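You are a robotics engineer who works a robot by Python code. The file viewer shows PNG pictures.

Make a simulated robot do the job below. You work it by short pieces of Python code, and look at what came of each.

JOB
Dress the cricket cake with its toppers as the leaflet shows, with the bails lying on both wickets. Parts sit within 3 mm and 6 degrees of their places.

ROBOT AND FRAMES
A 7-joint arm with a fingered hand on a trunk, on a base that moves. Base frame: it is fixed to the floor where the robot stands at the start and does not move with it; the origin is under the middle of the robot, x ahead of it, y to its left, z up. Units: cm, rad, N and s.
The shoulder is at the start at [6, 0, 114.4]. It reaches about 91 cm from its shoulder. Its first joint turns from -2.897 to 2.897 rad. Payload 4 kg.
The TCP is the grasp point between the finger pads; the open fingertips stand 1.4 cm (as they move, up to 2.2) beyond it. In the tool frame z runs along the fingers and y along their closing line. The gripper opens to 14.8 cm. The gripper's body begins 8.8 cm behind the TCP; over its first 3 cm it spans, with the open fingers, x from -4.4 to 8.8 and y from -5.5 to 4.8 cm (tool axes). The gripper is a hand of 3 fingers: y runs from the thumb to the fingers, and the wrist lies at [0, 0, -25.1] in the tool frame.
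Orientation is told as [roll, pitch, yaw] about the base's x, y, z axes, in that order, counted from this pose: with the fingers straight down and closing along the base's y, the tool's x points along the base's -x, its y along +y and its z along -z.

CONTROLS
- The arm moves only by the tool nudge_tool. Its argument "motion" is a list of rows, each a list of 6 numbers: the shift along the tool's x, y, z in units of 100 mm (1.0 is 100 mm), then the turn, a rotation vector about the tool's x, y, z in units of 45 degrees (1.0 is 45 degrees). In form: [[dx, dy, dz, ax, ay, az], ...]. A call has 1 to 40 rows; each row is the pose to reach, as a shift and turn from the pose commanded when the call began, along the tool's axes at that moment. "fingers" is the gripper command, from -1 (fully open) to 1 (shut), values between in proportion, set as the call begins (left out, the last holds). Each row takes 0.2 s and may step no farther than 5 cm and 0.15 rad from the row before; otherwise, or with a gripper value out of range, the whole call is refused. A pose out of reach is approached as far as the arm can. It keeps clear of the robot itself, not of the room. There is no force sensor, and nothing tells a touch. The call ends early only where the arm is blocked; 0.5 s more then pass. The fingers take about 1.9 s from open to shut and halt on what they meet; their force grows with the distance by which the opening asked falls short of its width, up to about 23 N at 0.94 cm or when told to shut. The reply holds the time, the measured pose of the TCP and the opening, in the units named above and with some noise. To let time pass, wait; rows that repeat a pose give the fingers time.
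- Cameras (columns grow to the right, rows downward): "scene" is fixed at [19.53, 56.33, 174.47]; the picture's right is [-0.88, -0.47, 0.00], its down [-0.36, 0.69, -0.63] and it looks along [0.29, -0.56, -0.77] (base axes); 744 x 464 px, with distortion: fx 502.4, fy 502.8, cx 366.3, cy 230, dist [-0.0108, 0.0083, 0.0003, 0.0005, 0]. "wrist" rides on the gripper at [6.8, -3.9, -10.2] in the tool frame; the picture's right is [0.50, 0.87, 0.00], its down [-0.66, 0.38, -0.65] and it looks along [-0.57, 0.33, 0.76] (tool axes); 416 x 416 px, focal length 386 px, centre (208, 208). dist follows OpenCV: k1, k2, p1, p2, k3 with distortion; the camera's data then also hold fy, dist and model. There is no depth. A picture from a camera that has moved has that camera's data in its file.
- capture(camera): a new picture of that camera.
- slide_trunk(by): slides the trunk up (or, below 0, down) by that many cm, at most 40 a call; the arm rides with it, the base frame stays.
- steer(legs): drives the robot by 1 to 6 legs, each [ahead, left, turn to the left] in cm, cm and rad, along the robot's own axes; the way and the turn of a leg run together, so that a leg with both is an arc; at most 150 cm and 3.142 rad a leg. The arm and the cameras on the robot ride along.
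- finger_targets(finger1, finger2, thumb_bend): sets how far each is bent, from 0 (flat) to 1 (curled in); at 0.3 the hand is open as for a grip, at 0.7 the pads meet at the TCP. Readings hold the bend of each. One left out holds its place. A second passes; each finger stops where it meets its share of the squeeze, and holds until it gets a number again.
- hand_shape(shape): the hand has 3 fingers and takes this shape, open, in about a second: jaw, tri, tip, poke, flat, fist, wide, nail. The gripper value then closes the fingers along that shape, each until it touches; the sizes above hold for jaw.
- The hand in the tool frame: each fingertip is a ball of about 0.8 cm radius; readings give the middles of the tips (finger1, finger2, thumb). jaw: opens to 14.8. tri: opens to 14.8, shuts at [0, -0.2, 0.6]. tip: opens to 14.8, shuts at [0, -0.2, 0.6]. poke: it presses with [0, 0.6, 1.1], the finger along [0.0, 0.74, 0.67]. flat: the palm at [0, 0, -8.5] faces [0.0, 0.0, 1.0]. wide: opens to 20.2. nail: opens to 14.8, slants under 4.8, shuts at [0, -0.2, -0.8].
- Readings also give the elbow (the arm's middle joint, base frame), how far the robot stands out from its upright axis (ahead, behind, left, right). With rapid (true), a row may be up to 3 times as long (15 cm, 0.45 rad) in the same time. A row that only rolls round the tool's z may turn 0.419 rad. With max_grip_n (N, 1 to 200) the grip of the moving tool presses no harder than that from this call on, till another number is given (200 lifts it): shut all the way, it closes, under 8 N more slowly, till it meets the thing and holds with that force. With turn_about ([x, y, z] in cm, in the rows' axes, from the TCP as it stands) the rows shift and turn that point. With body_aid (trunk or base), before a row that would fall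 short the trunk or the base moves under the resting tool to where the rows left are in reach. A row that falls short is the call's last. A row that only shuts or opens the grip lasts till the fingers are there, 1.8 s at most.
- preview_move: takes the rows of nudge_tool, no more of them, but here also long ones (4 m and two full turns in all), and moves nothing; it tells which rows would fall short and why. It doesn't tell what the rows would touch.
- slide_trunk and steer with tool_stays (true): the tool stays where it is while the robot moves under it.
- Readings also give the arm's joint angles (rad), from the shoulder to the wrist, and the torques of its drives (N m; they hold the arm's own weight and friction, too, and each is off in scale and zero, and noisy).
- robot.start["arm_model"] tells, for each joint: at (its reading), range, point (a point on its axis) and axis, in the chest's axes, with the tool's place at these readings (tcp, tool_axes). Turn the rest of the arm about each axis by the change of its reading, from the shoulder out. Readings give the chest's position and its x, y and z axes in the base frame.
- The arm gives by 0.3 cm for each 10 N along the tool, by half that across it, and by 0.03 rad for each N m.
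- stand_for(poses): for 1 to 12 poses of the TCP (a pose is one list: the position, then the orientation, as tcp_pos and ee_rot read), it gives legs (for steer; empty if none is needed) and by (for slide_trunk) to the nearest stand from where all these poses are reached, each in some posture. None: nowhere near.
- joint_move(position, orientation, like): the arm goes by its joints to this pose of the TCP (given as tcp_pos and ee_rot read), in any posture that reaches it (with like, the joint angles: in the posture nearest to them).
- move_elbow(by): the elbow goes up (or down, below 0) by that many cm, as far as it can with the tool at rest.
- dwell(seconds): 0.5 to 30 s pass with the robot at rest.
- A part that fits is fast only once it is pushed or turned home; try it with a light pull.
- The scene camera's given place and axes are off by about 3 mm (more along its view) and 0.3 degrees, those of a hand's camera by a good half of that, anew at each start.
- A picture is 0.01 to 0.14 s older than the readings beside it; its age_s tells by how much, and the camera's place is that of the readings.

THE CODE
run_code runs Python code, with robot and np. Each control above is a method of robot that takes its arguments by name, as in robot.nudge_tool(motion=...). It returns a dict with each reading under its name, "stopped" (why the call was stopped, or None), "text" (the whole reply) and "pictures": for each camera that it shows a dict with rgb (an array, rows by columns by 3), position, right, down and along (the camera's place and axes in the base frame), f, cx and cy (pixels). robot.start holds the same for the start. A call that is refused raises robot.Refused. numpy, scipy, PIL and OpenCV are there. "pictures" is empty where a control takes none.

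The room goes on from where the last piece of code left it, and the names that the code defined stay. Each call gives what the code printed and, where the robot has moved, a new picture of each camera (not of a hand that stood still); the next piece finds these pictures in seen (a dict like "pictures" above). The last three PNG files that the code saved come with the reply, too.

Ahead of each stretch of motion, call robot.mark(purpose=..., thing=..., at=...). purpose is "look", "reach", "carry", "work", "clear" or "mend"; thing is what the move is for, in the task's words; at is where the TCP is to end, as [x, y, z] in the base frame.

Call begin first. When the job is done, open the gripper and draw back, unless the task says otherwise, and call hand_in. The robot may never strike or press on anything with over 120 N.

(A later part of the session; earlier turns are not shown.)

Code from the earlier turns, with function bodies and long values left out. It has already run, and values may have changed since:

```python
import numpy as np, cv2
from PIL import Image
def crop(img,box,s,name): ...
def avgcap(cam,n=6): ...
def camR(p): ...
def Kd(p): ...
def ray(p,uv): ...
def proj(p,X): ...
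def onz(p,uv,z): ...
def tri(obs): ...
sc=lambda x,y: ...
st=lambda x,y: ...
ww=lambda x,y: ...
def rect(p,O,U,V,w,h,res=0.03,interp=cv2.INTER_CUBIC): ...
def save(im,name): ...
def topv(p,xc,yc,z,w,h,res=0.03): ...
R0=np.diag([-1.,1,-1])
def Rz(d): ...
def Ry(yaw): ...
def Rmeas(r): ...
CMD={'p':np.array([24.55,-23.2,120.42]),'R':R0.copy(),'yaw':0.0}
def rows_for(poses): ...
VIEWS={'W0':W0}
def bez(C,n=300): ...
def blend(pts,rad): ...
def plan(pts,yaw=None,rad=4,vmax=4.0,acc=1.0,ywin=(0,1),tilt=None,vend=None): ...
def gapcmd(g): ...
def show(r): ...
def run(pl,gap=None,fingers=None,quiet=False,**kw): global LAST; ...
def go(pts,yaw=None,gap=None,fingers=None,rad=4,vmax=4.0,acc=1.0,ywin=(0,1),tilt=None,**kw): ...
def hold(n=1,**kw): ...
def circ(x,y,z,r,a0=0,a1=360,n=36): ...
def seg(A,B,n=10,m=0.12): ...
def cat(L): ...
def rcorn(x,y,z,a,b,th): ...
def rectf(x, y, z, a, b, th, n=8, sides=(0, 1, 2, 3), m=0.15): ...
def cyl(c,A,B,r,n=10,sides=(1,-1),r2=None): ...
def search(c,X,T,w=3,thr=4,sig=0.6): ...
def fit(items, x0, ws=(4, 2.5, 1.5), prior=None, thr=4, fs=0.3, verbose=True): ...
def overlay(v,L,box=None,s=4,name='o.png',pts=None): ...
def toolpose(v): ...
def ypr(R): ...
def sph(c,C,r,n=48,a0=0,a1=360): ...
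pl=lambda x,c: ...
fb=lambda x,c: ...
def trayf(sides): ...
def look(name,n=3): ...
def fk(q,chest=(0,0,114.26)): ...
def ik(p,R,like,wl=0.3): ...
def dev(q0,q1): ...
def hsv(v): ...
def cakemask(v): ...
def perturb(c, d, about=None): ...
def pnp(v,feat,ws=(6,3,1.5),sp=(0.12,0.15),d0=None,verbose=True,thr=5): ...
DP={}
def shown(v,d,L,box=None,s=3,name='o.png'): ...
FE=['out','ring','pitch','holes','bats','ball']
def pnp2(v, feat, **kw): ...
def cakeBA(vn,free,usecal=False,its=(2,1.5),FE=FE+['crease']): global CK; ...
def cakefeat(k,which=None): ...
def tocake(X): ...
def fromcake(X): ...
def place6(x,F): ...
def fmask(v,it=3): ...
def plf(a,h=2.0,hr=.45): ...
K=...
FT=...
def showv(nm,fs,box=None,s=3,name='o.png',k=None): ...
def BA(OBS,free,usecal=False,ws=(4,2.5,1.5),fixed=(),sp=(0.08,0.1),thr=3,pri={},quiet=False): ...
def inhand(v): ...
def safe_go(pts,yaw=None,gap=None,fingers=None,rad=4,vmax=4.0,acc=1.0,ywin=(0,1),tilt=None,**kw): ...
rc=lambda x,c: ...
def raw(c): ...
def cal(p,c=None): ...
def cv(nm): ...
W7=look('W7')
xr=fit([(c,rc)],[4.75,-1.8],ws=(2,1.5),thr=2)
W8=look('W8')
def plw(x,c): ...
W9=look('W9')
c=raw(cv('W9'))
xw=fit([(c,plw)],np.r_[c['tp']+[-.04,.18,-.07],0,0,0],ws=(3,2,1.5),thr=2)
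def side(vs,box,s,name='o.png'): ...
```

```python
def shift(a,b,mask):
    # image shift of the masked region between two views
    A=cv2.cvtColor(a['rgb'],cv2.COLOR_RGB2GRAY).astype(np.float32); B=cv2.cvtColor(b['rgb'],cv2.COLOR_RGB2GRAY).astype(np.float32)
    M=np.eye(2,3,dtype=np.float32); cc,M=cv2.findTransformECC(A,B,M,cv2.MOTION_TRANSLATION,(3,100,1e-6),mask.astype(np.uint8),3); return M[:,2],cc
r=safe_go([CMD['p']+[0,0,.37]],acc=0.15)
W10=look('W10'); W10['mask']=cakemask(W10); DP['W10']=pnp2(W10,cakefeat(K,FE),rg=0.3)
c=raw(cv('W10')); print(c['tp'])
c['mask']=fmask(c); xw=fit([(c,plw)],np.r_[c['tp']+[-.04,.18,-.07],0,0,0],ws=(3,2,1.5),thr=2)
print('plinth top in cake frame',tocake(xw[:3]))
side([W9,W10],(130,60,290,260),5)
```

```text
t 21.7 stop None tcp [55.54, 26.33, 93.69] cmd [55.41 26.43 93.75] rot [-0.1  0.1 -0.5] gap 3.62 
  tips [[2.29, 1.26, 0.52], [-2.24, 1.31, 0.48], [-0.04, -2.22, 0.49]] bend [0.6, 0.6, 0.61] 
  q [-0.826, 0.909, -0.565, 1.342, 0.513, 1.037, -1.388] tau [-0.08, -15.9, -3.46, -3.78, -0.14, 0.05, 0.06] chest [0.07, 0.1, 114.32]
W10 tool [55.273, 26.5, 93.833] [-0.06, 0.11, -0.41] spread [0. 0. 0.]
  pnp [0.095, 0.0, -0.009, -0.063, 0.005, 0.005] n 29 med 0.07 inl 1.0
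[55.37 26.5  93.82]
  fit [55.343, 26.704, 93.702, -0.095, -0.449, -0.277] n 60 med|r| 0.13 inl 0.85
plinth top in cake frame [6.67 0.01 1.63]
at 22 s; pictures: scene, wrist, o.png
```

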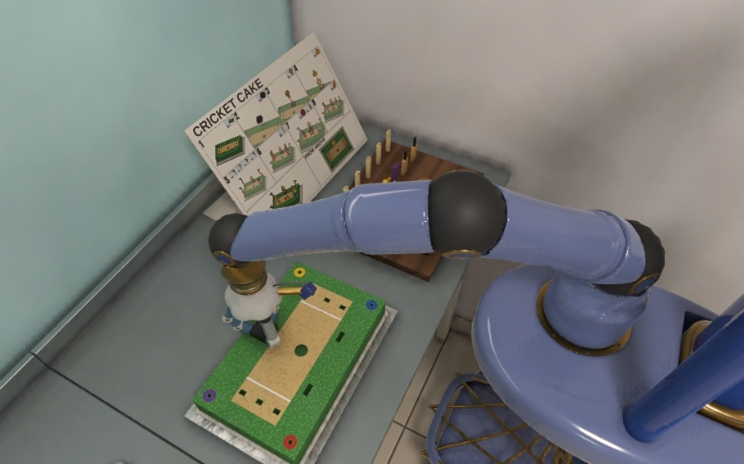

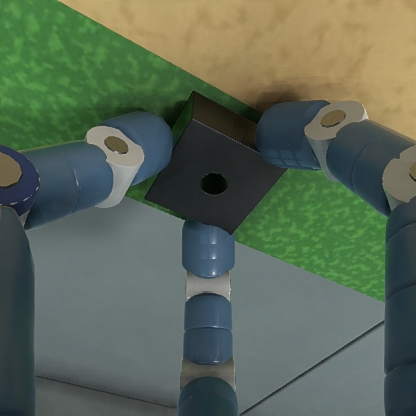

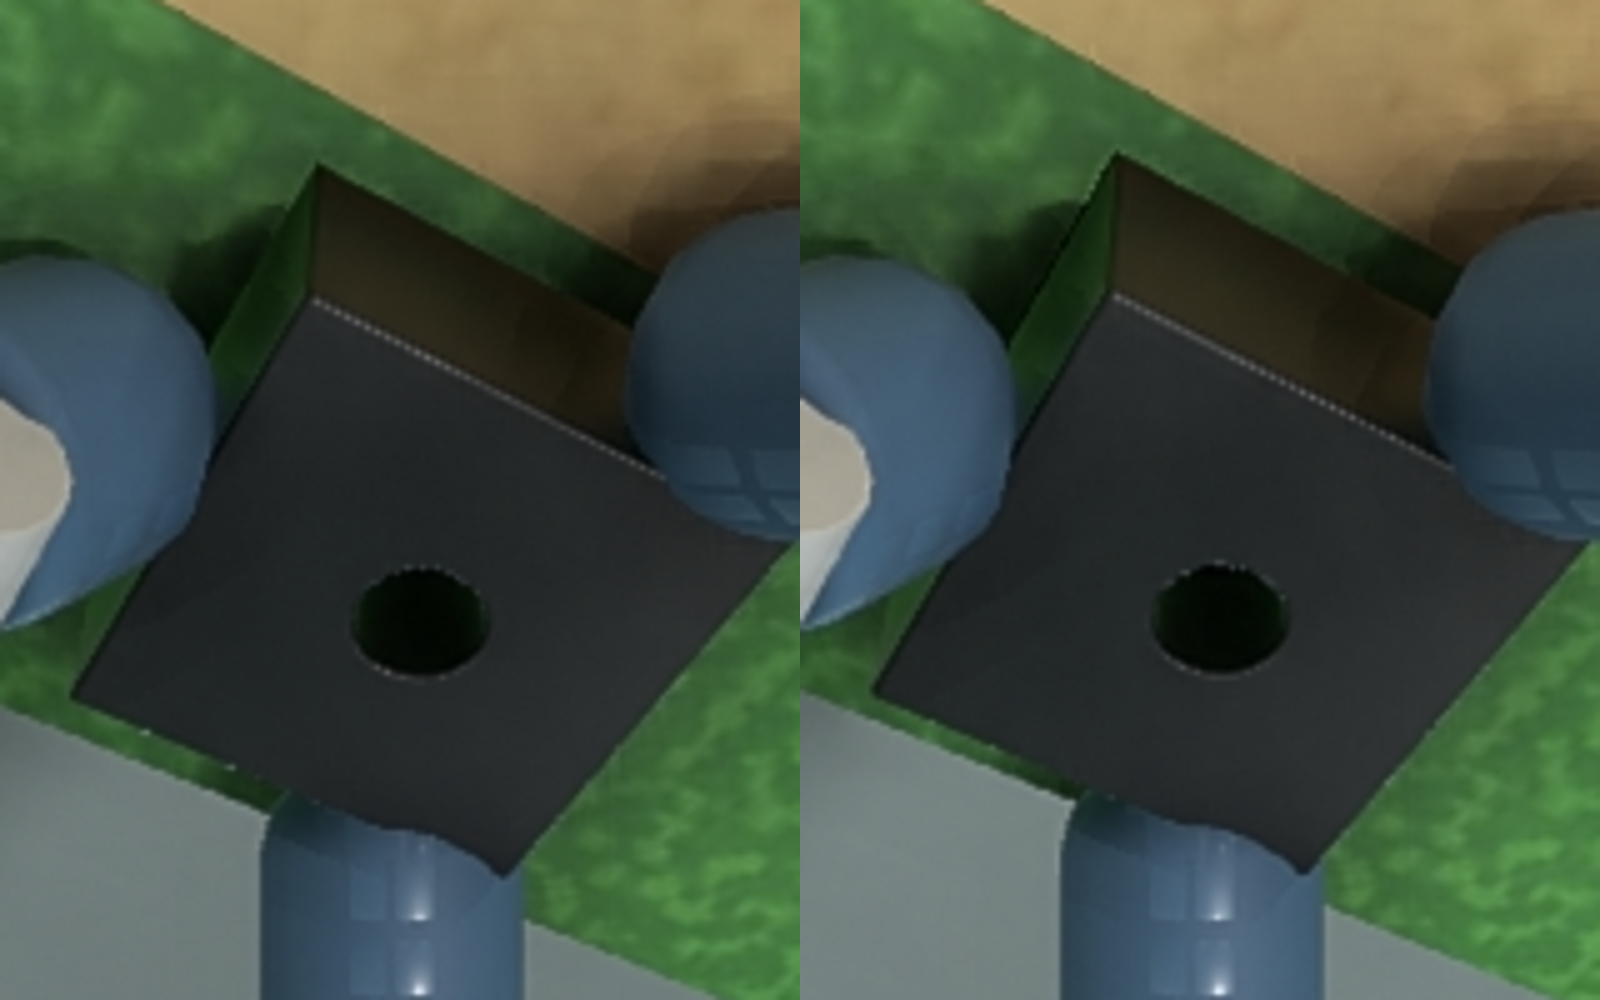

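```python
r=safe_go([[55.41,26.43,93.12]],acc=0.15)
W11=look('W11')
r=safe_go([[55.41,26.43,93.72]],acc=0.15)
W12=look('W12'); W12['mask']=cakemask(W12); DP['W12']=pnp2(W12,cakefeat(K,FE),rg=0.3)
c=raw(cv('W12')); print(c['tp'])
c['mask']=fmask(c); xw=fit([(c,plw)],np.r_[c['tp']+[-.04,.18,-.07],0,0,0],ws=(3,2,1.5),thr=2)
print('plinth top in cake frame',tocake(xw[:3]))
side([W11,W12],(130,60,290,260),5)
```

```text
t 22.8 stop None tcp [55.39, 26.46, 93.58] cmd [55.41 26.43 93.12] rot [ 0.1  0.  -0.5] gap 3.63 
  tips [[2.29, 1.26, 0.52], [-2.24, 1.31, 0.48], [-0.04, -2.22, 0.49]] bend [0.6, 0.61, 0.61] 
  q [-0.822, 0.915, -0.56, 1.342, 0.515, 1.028, -1.389] tau [0.37, -11.71, -1.9, -1.9, -0.03, -0.11, -0.02] chest [-0.16, -0.09, 114.41]
W11 tool [55.412, 26.588, 93.509] [0.09, -0.11, -0.41] spread [0. 0. 0.]
t 23.8 stop None tcp [55.49, 26.4, 93.73] cmd [55.41 26.43 93.72] rot [-0.1  0.1 -0.5] gap 3.59 
  tips [[2.29, 1.26, 0.52], [-2.24, 1.31, 0.48], [-0.04, -2.22, 0.49]] bend [0.6, 0.61, 0.61] 
  q [-0.824, 0.908, -0.562, 1.344, 0.51, 1.033, -1.386] tau [0.09, -15.46, -3.46, -3.93, -0.1, 0.17, 0.1] chest [0.07, 0.1, 114.33]
W12 tool [55.244, 26.6, 93.87] [-0.12, 0.01, -0.32] spread [0. 0. 0.]
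  pnp [0.102, 0.0, -0.051, -0.027, 0.013, -0.053] n 30 med 0.03 inl 1.0
[55.35 26.6  93.82]
  fit [55.329, 26.806, 93.722, -0.707, -0.58, -0.311] n 59 med|r| 0.14 inl 0.81
plinth top in cake frame [6.65 0.11 1.64]
at 24 s; pictures: scene, wrist, o.png
```

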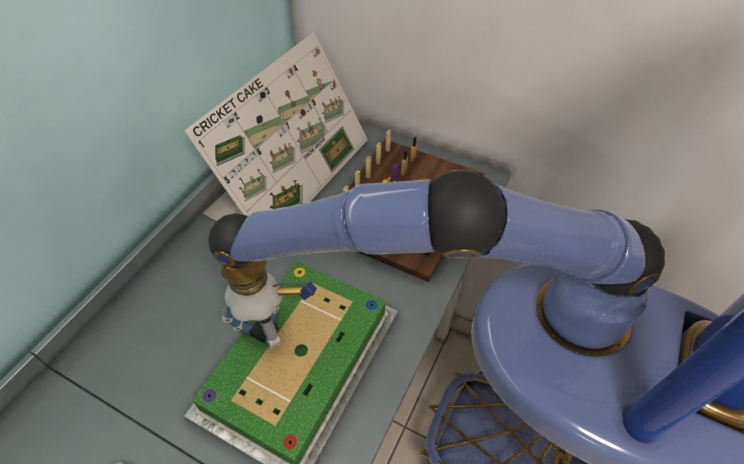

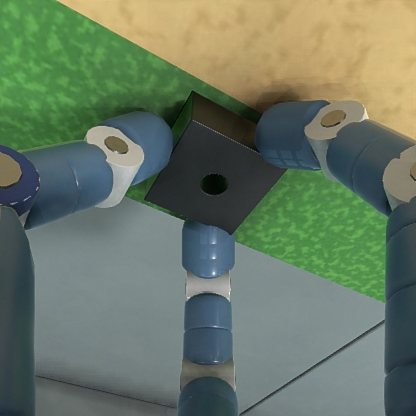

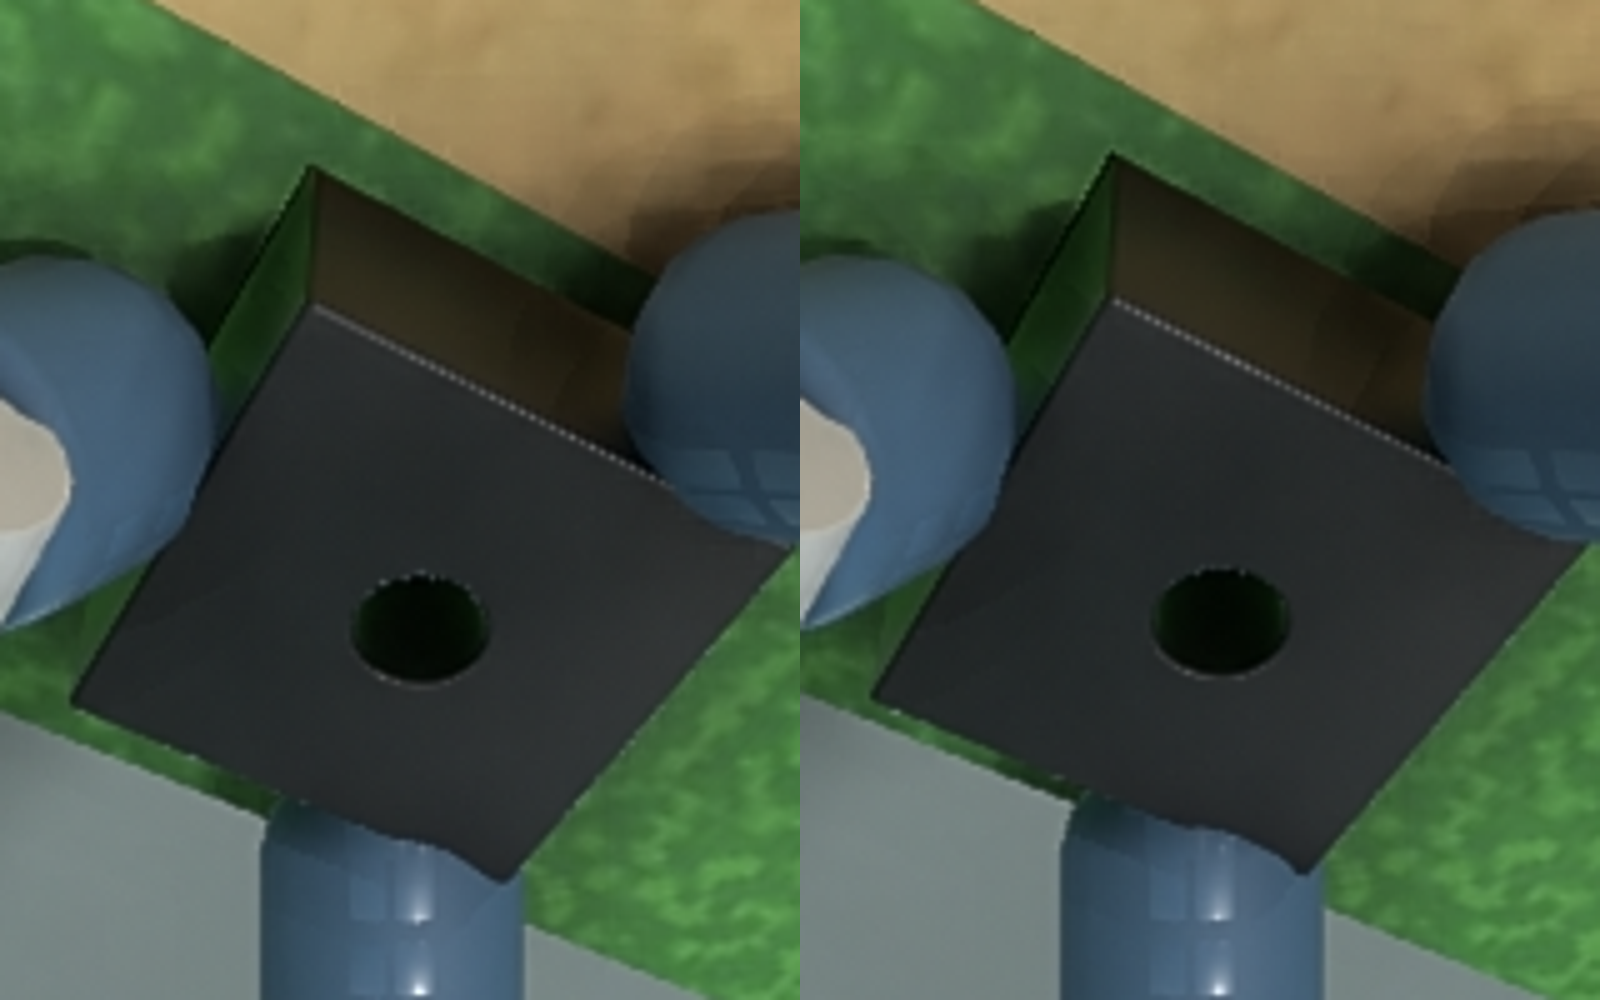

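```python
r=safe_go([[55.39,26.41,93.5]],acc=0.15,quiet=True)
robot.mark(purpose='clear',thing='plinth',at=[55.39,26.41,93.5])
r=hold(1,gap=5.2)
def cmdprior(v):
    # shift that puts the view's tool at the commanded position
    return np.r_[v['cmd']['p']-v['tp'],0,0,0]
W13=look('W13'); W13['mask']=cakemask(W13); DP['W13']=pnp2(W13,cakefeat(K,FE),rg=0.3)
c=raw(cv('W13')); print(c['tp'])
xr=fit([(c,rc)],[4.75,-1.8],ws=(2,1.5),thr=2)
c['mask']=fmask(c); xw=fit([(c,plw)],np.r_[c['tp']+[-.04,.18,-.07],0,0,0],ws=(3,2,1.5),thr=2)
print('plinth top in cake frame',tocake(xw[:3]))
overlay(c,[rc(xr,0),plw(xw,0)],(110,50,320,250),6,'o.png')
```

```text
t 25.8 stop None tcp [55.39, 26.47, 93.55] cmd [55.39 26.41 93.5 ] rot [-0.1  0.1 -0.4] gap 5.42 
  tips [[3.06, 1.72, 0.49], [-3.0, 1.69, 0.64], [0.01, -3.37, 0.53]] bend [0.56, 0.56, 0.55] 
  q [-0.824, 0.909, -0.56, 1.346, 0.51, 1.028, -1.388] tau [-0.07, -15.66, -3.22, -3.58, -0.03, 0.12, 0.04] chest [0.06, 0.1, 114.33]
W13 tool [55.295, 26.594, 93.625] [-0.07, 0.01, -0.46] spread [0. 0. 0.]
  pnp [0.032, 0.0, -0.041, 0.001, 0.01, 0.089] n 34 med 0.06 inl 0.97
[55.33 26.59 93.58]
  fit [4.762, -1.789] n 22 med|r| 0.1 inl 0.91
  fit [55.254, 26.745, 93.605, 0.418, 0.133, 0.329] n 76 med|r| 0.06 inl 0.92
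plinth top in cake frame [6.58 0.05 1.53]
at 26 s; pictures: scene, wrist, o.png
```

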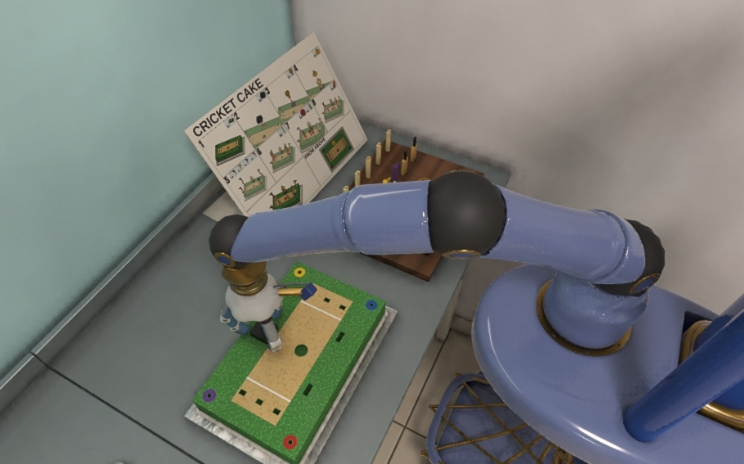

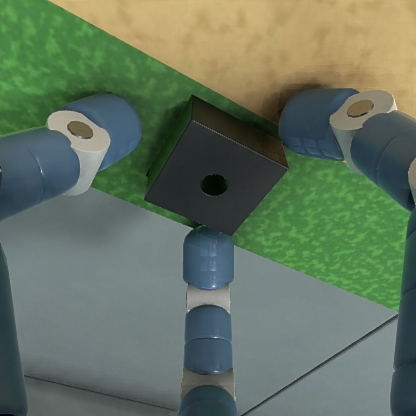

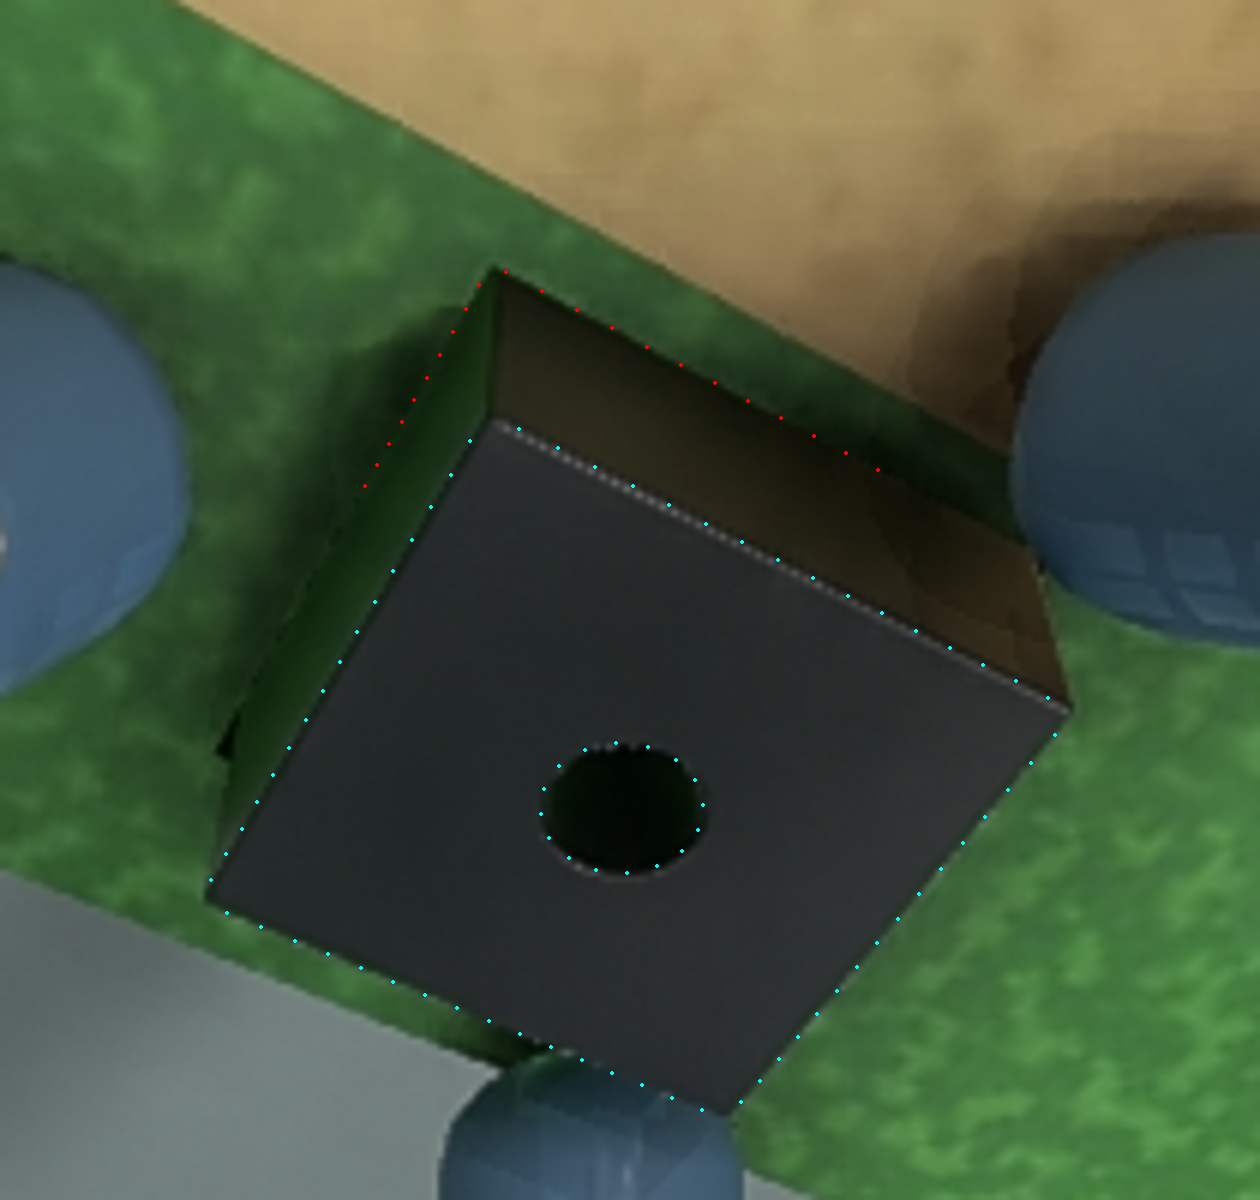

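```python
robot.mark(purpose='reach',thing='cup',at=[44.24,-20.6,92.6])
r=safe_go([[55.39,26.41,101],[44.24,-20.6,101],[44.24,-20.6,95.5]],yaw=0,rad=[5,4.5])
W14=look('W14'); DP['W14']=cmdprior(W14)
W14['mask']=fmask(W14)
fs=['tray','cup','foot','knob','lid']
DP['W14']=pnp2(W14,cat([FT[f](K,0) for f in fs]),rg=0.3)
print(cv('W14')['tp'],cv('W14')['tp']-CMD['p'])
showv('W14',fs,None,3,'o.png')
```

```text
t 30.0 stop None tcp [44.3, -20.59, 95.53] cmd [ 44.24 -20.6   95.5 ] rot [0.2 0.1 0.1] gap 5.39 
  tips [[3.06, 1.72, 0.49], [-3.0, 1.69, 0.64], [0.01, -3.37, 0.53]] bend [0.56, 0.56, 0.55] 
  q [-0.044, 0.595, -0.681, 1.916, 0.511, 0.81, -2.489] tau [-0.15, -11.81, -2.73, -2.82, -0.03, 0.05, 0.06] chest [0.06, 0.08, 114.3]
W14 tool [44.22, -20.532, 95.367] [0.06, 0.06, 0.07] spread [0. 0. 0.]
  pnp [0.094, 0.021, 0.147, -0.015, -0.025, 0.02] n 136 med 0.1 inl 0.94
[ 44.31 -20.51  95.51] [0.07 0.09 0.01]
at 30 s; pictures: scene, wrist, o.png
```

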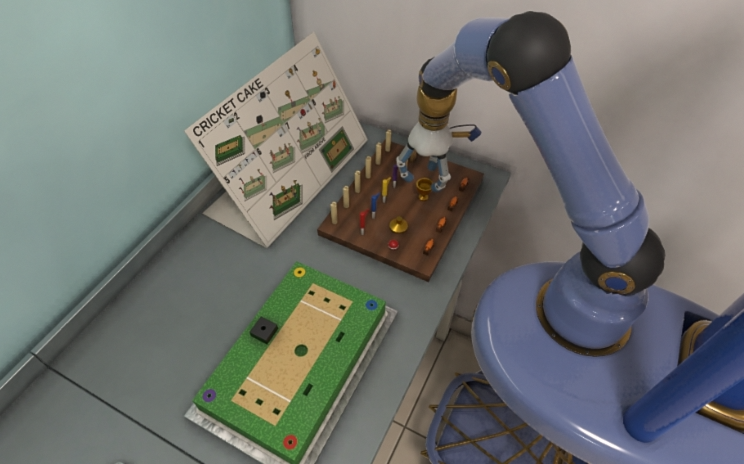

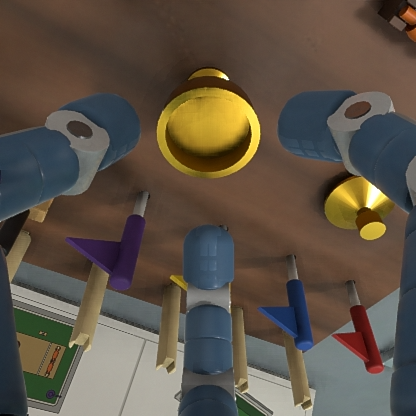

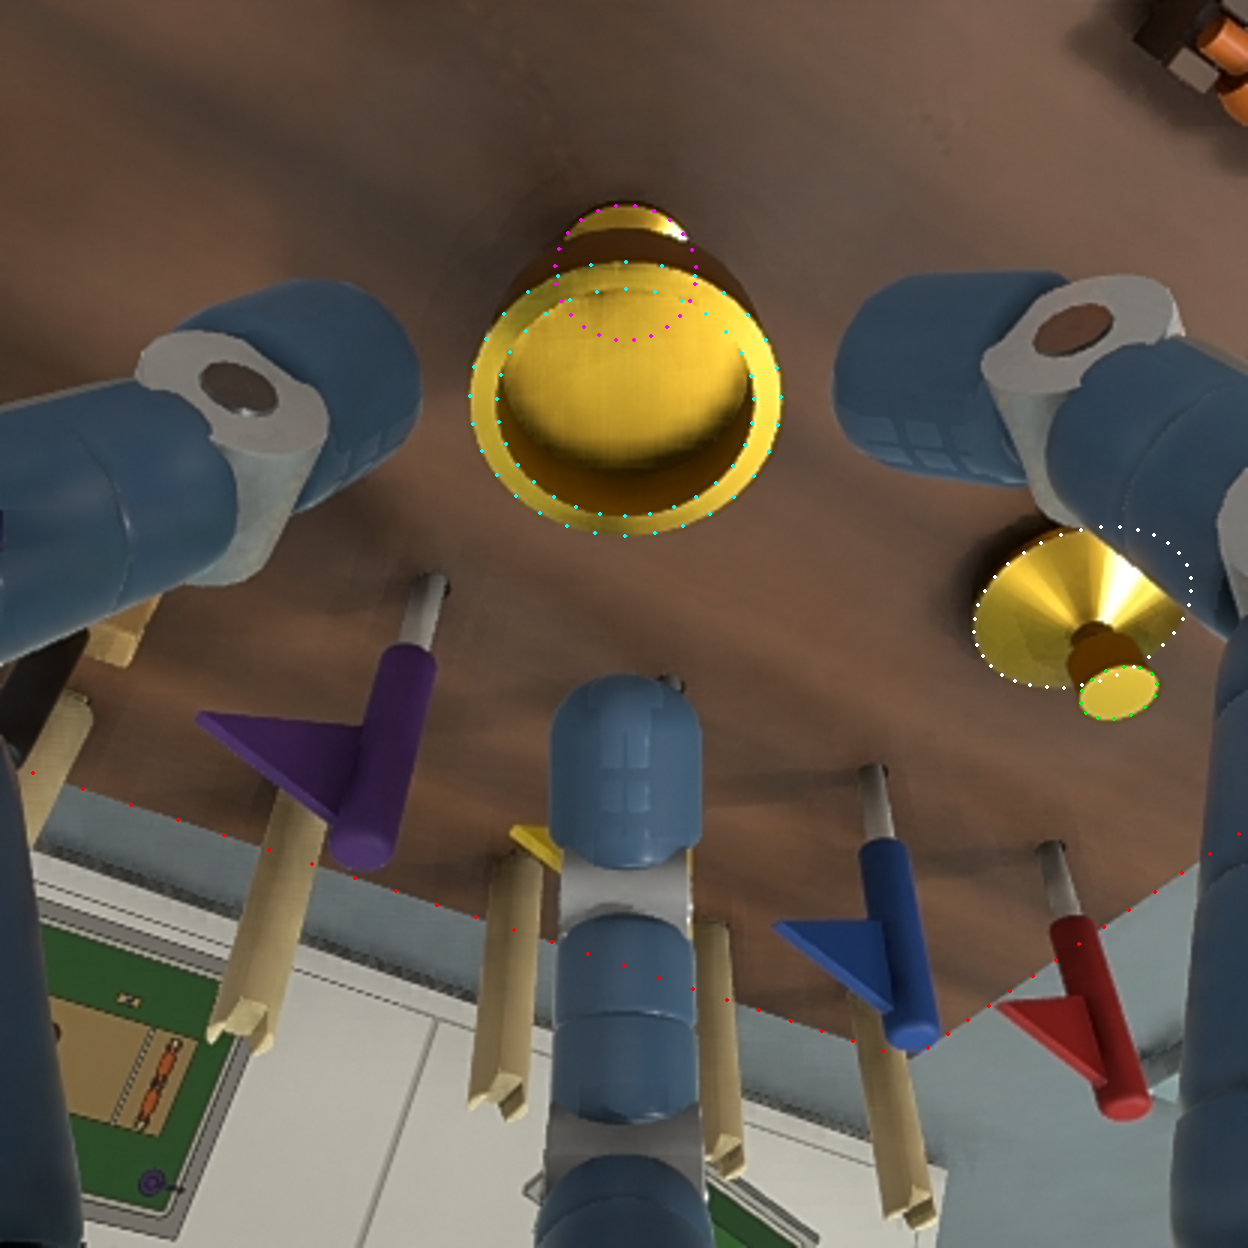

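```python
r=safe_go([[44.17,-20.64,92.55]],acc=0.5,quiet=True)
r=hold(1,fingers=1.0,max_grip_n=12)
W15=look('W15'); W15['mask']=fmask(W15)
DP['W15']=pnp2(W15,cat([FT[f](K,0) for f in ['tray','knob','lid']]),rg=0.3)
print(cv('W15')['tp'],cv('W15')['tp']-CMD['p'])
def cupf(foot=True):
    L=[circ(0,0,0,2.003,n=48),circ(0,0,0,1.661,n=48)]
    if foot: L.append(circ(0,0,-4.103,1.104,140,280,16))
    return cat(L)
h=inhand(W15); h['mask']=fmask(h,2)
xc=fit([(h,lambda x,c:place6(np.r_[x,0],cupf()))],[0,0,0.05,0,0],ws=(4,2,1.5))
overlay(h,[place6(np.r_[xc,0],cupf())],(110,40,310,260),6,'o.png')
```

```text
t 32.6 stop None tcp [44.13, -20.69, 92.61] cmd [ 44.17 -20.64  92.55] rot [0.1 0.  0.1] gap 3.77 
  tips [[2.14, 1.23, 0.48], [-2.23, 1.26, 0.54], [-0.03, -2.62, 0.53]] bend [0.61, 0.61, 0.6] 
  q [0.0, 0.646, -0.628, 1.934, 0.553, 0.74, -2.525] tau [-0.13, -11.71, -2.8, -3.05, -0.03, 0.09, 0.04] chest [0.06, 0.08, 114.3]
W15 tool [44.108, -20.586, 92.685] [0.09, 0.01, 0.08] spread [0. 0. 0.]
  pnp [-0.015, -0.06, -0.065, -0.058, 0.057, -0.024] n 42 med 0.07 inl 0.93
[ 44.09 -20.65  92.62] [-0.08 -0.01  0.07]
  fit [0.053, -0.077, 0.104, 1.192, -0.275] n 106 med|r| 0.19 inl 0.97
at 33 s; pictures: scene, wrist, o.png
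```

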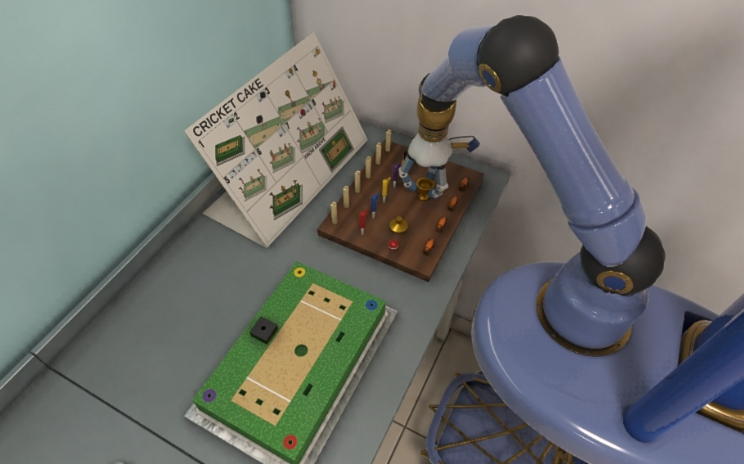

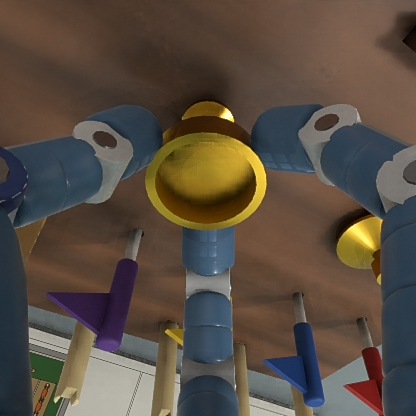

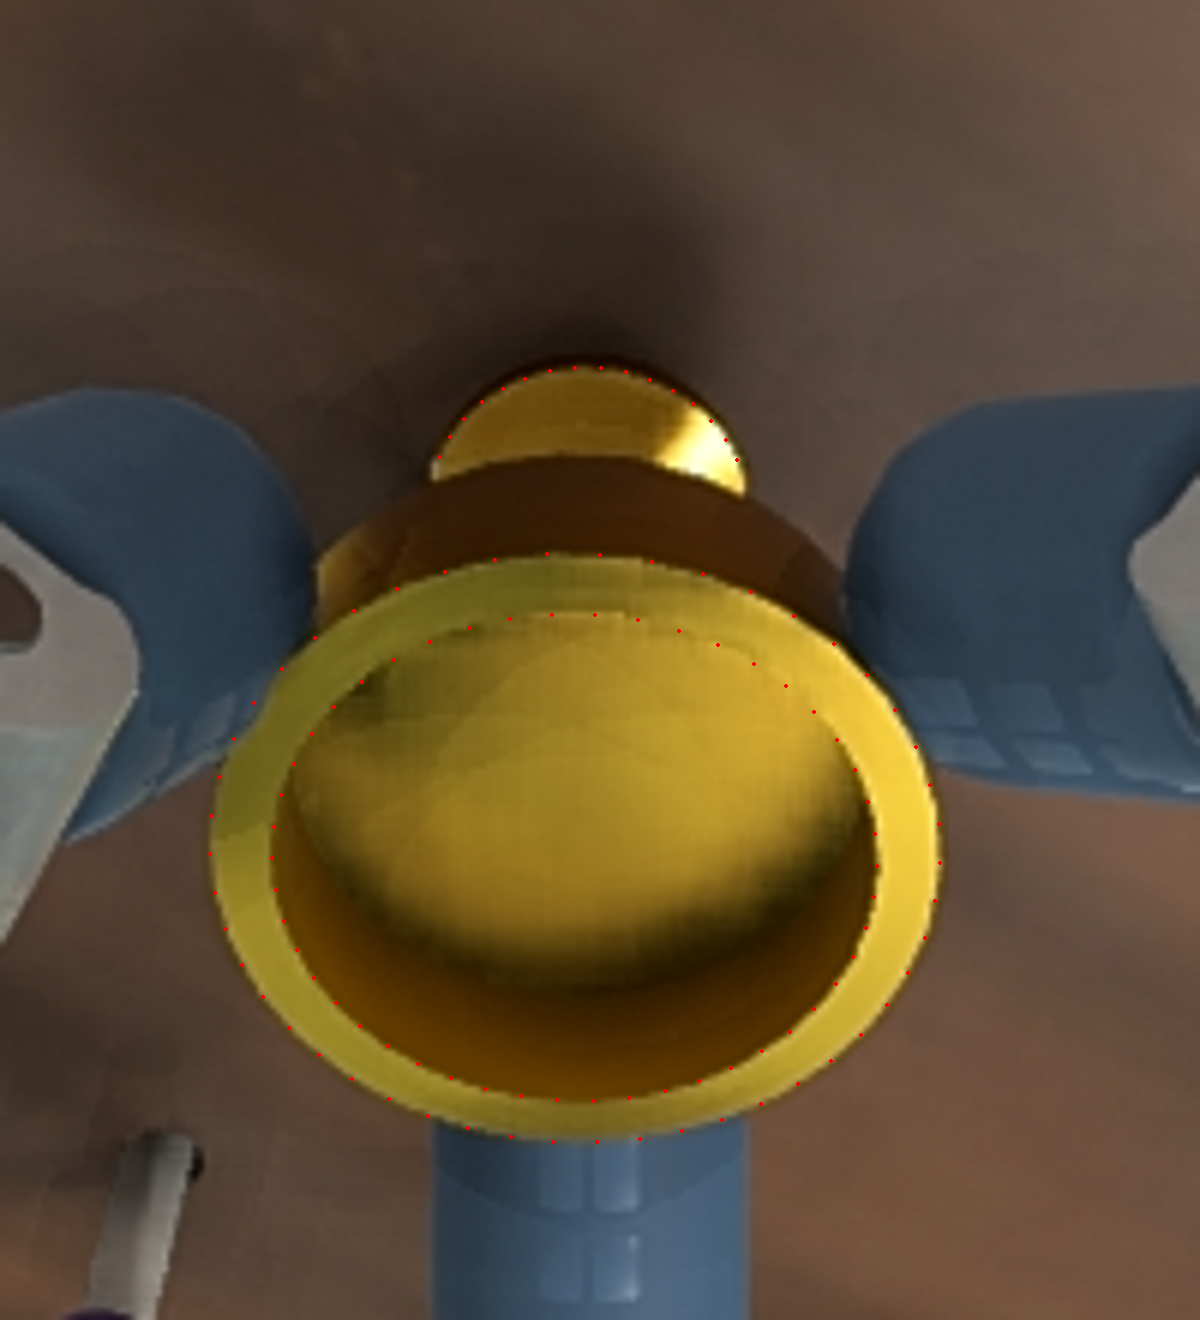

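```python
robot.mark(purpose='carry',thing='cup',at=[55.26,26.55,97.9])
r=safe_go([[44.17,-20.64,103.5],[55.26,26.55,103.5],[55.26,26.55,100.2]],yaw=0,rad=[6,3])
W16=look('W16'); S16=avgcap('scene',6); W16['mask']=cakemask(W16)
DP['W16']=pnp2(W16,cakefeat(K,FE),rg=0.3); print(cv('W16')['tp'],cv('W16')['tp']-CMD['p'])
h=inhand(W16); h['mask']=fmask(h,2)
xc=fit([(h,lambda x,c:place6(np.r_[x,0],cupf()))],xc,ws=(4,2,1.5))
PLC=np.array([6.57,-0.01,1.5])
plk=lambda x: place6(np.r_[fromcake(x[:3]),0,0,K['th']+x[3]],cat([rectf(0,0,0,3.55,3.55,0,n=16,m=.05),circ(0,0,0,.45,n=16)]))
overlay(cv('W16'),[cakefeat(K),plk(np.r_[PLC,0.2])],(60,0,360,260),4.5,'o.png')
crop(S16['rgb'],(215,270,305,360),12,'s.png')
```

```text
t 36.7 stop None tcp [55.32, 26.47, 100.23] cmd [ 55.26  26.55 100.2 ] rot [0.1 0.1 0.1] gap 3.76 
  tips [[2.14, 1.23, 0.48], [-2.11, 1.26, 0.45], [-0.03, -2.62, 0.53]] bend [0.62, 0.61, 0.6] 
  q [-0.836, 0.82, -0.595, 1.293, 0.463, 1.164, -1.363] tau [0.12, -15.67, -3.05, -3.75, -0.01, 0.05, -0.02] chest [0.06, 0.1, 114.29]
W16 tool [55.259, 26.597, 100.276] [0.05, 0.06, 0.07] spread [0. 0. 0.]
  pnp [0.066, 0.003, -0.06, -0.106, -0.028, 0.077] n 54 med 0.09 inl 0.89
[ 55.33  26.6  100.22] [0.07 0.05 0.02]
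  fit [0.056, -0.09, 0.18, 0.182, 1.108] n 104 med|r| 0.31 inl 0.8
at 37 s; pictures: scene, wrist, o.png, s.png
```

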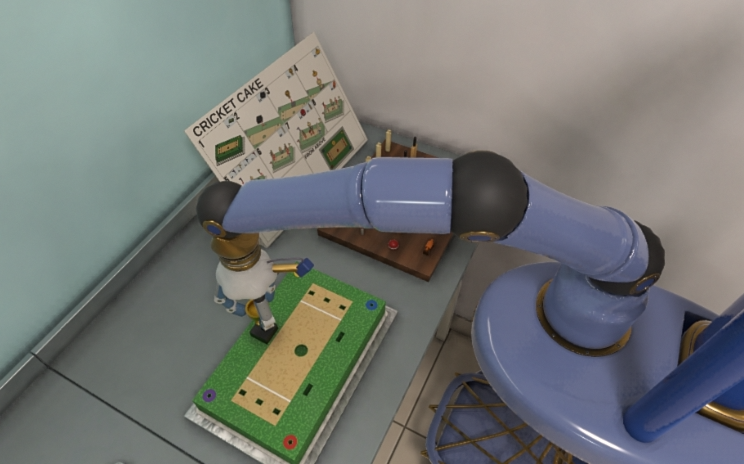

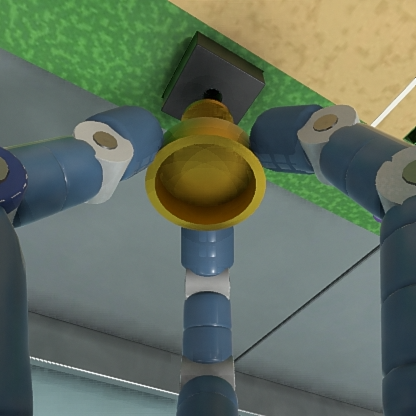

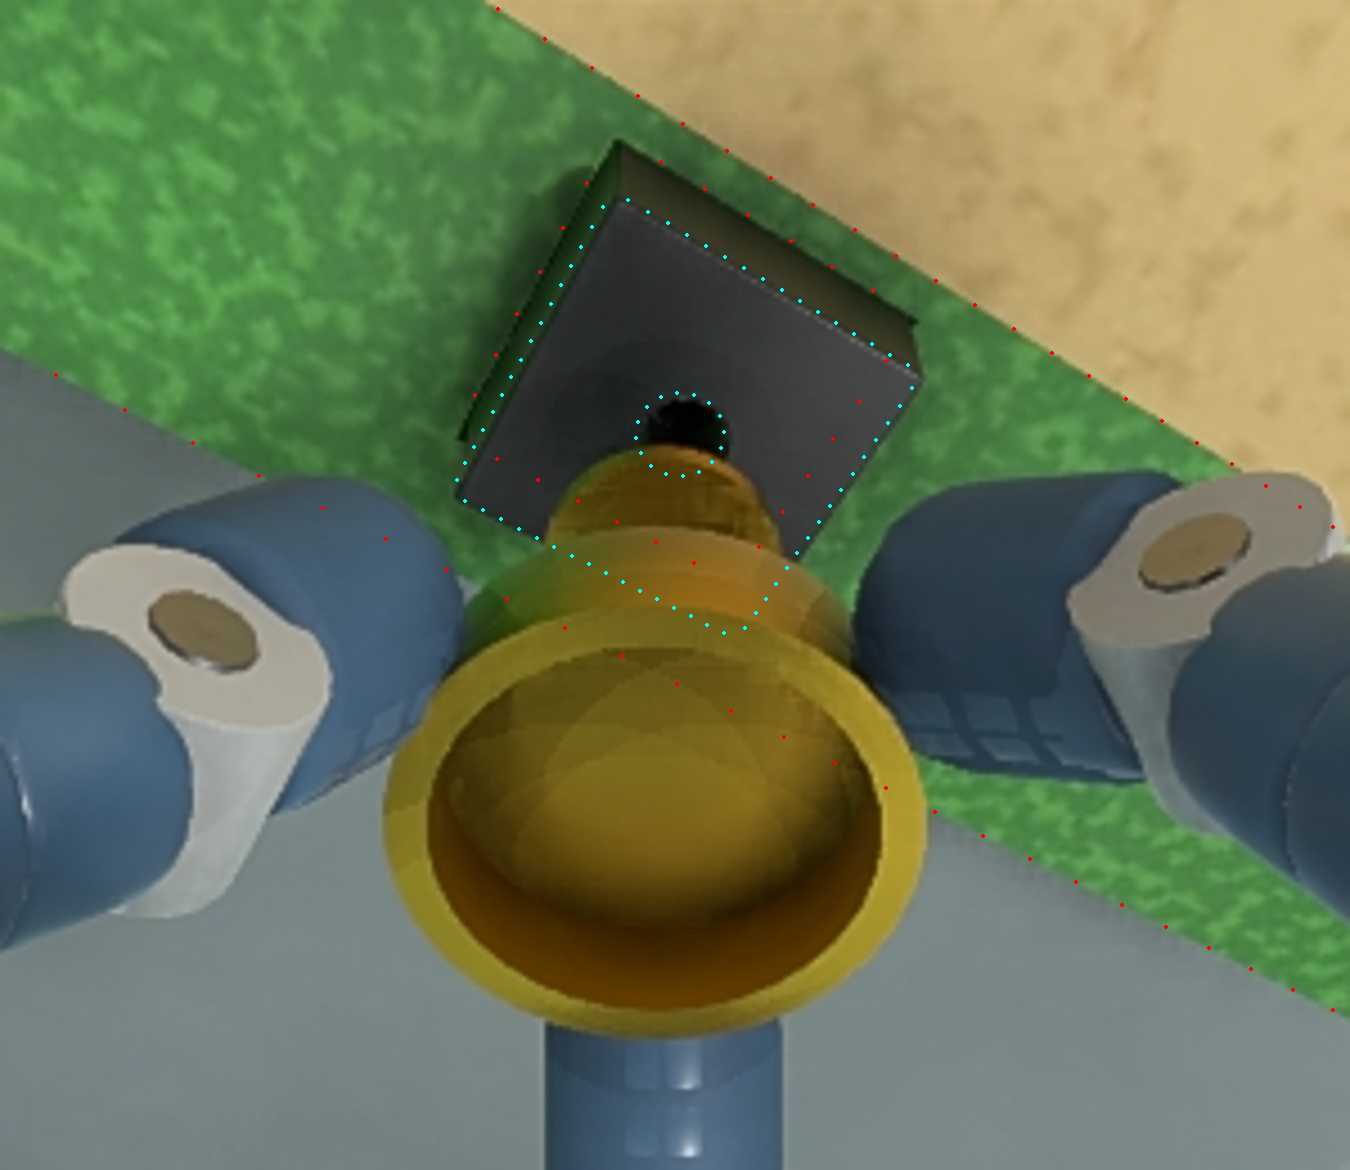

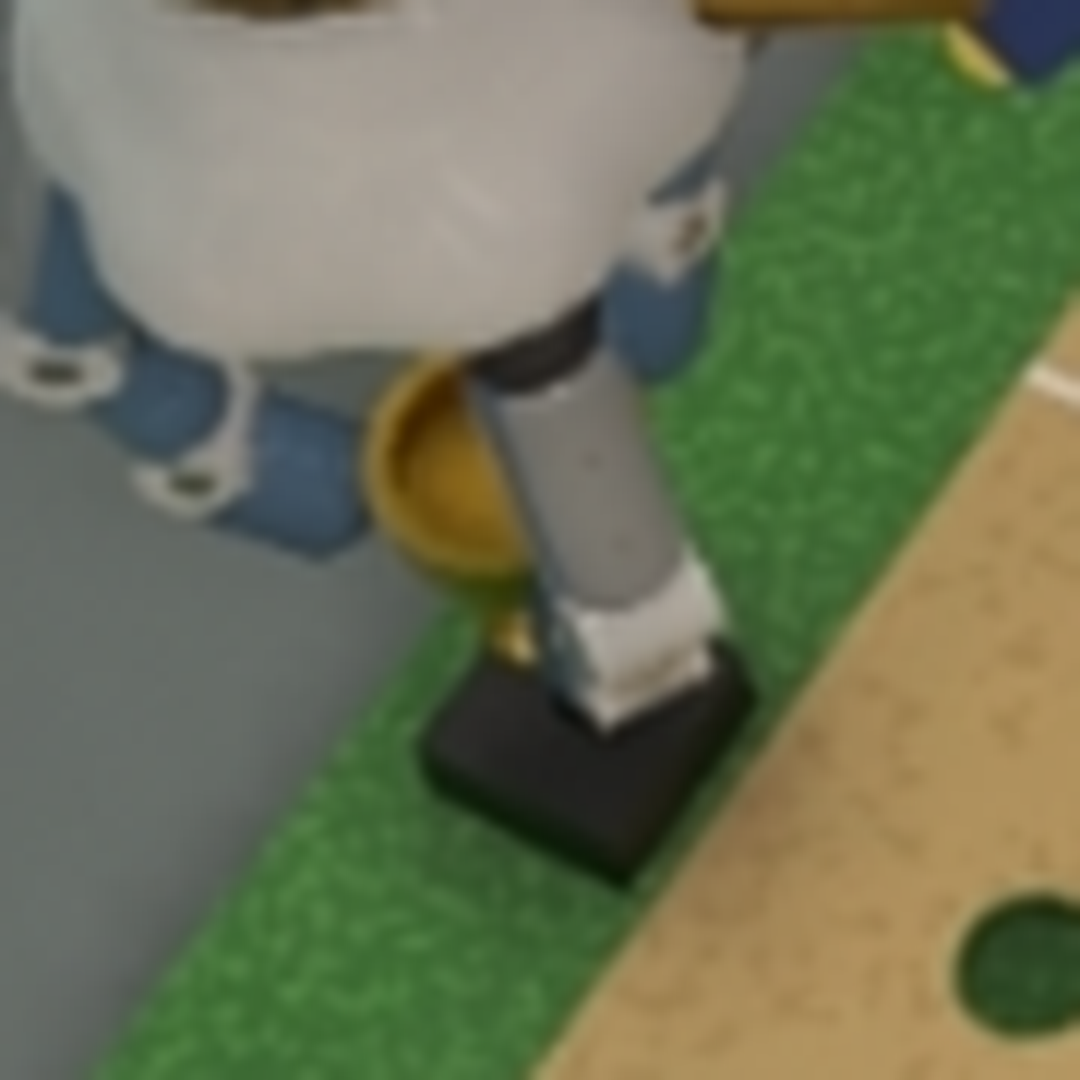

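```python
def cupf2(top=True): return cat([circ(0,0,0,2.003,n=48),circ(0,0,0,1.661,n=48),circ(0,0,-4.4,1.1,150,270,24)]+([circ(0,0,-4.103,1.104,170,250,12)] if top else []))
for nm in ('W15','W16'):
    h=inhand(VIEWS[nm]); h['mask']=fmask(h,2)
    xc=fit([(h,lambda x,c:place6(np.r_[x,0],cupf2()))],[0.055,-0.08,0.13,0.8,0],ws=(1.5,1.2,1),thr=3)
    print(nm,'peg tip',place6(np.r_[xc,0],(np.array([[0,0,-5.6]]),np.zeros((1,3))))[0])
c=raw(cv('W16'))
m=np.zeros((416,416),bool); m[95:,178:238]=True; m[120:]=True; c['mask']=m
xq=fit([(c,lambda x,c:plk([x[0],x[1],1.5,x[2]]))],[6.6,0.05,0.2],ws=(2,1.5),thr=2)
def toworld(c,X): return c['tp']+(c['tR']@R0.T)@np.array(X)
tip=toworld(c,place6(np.r_[xc,0],(np.array([[0,0,-5.6]]),np.zeros((1,3))))[0][0])
print('tip cake',tocake(tip),'hole',xq)
overlay(h,[place6(np.r_[xc,0],cupf2())],(135,80,285,240),8,'o.png')
overlay(c,[plk([xq[0],xq[1],1.5,xq[2]])],(150,20,280,130),9,'o2.png')
```

```text
fit [0.058, -0.073, 0.095, 1.209, -0.457] n 125 med|r| 0.2 inl 0.98
W15 peg tip [[ 0.1   0.04 -5.5 ]]
  fit [0.105, -0.06, 0.104, 0.923, -0.19] n 120 med|r| 0.22 inl 0.92
W16 peg tip [[ 0.12  0.03 -5.49]]
  fit [6.601, 0.092, 0.356] n 51 med|r| 0.11 inl 0.9
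tip cake [ 6.77 -0.07  2.64] hole [6.6  0.09 0.36]
at 37 s; pictures: o.png, o2.png
```

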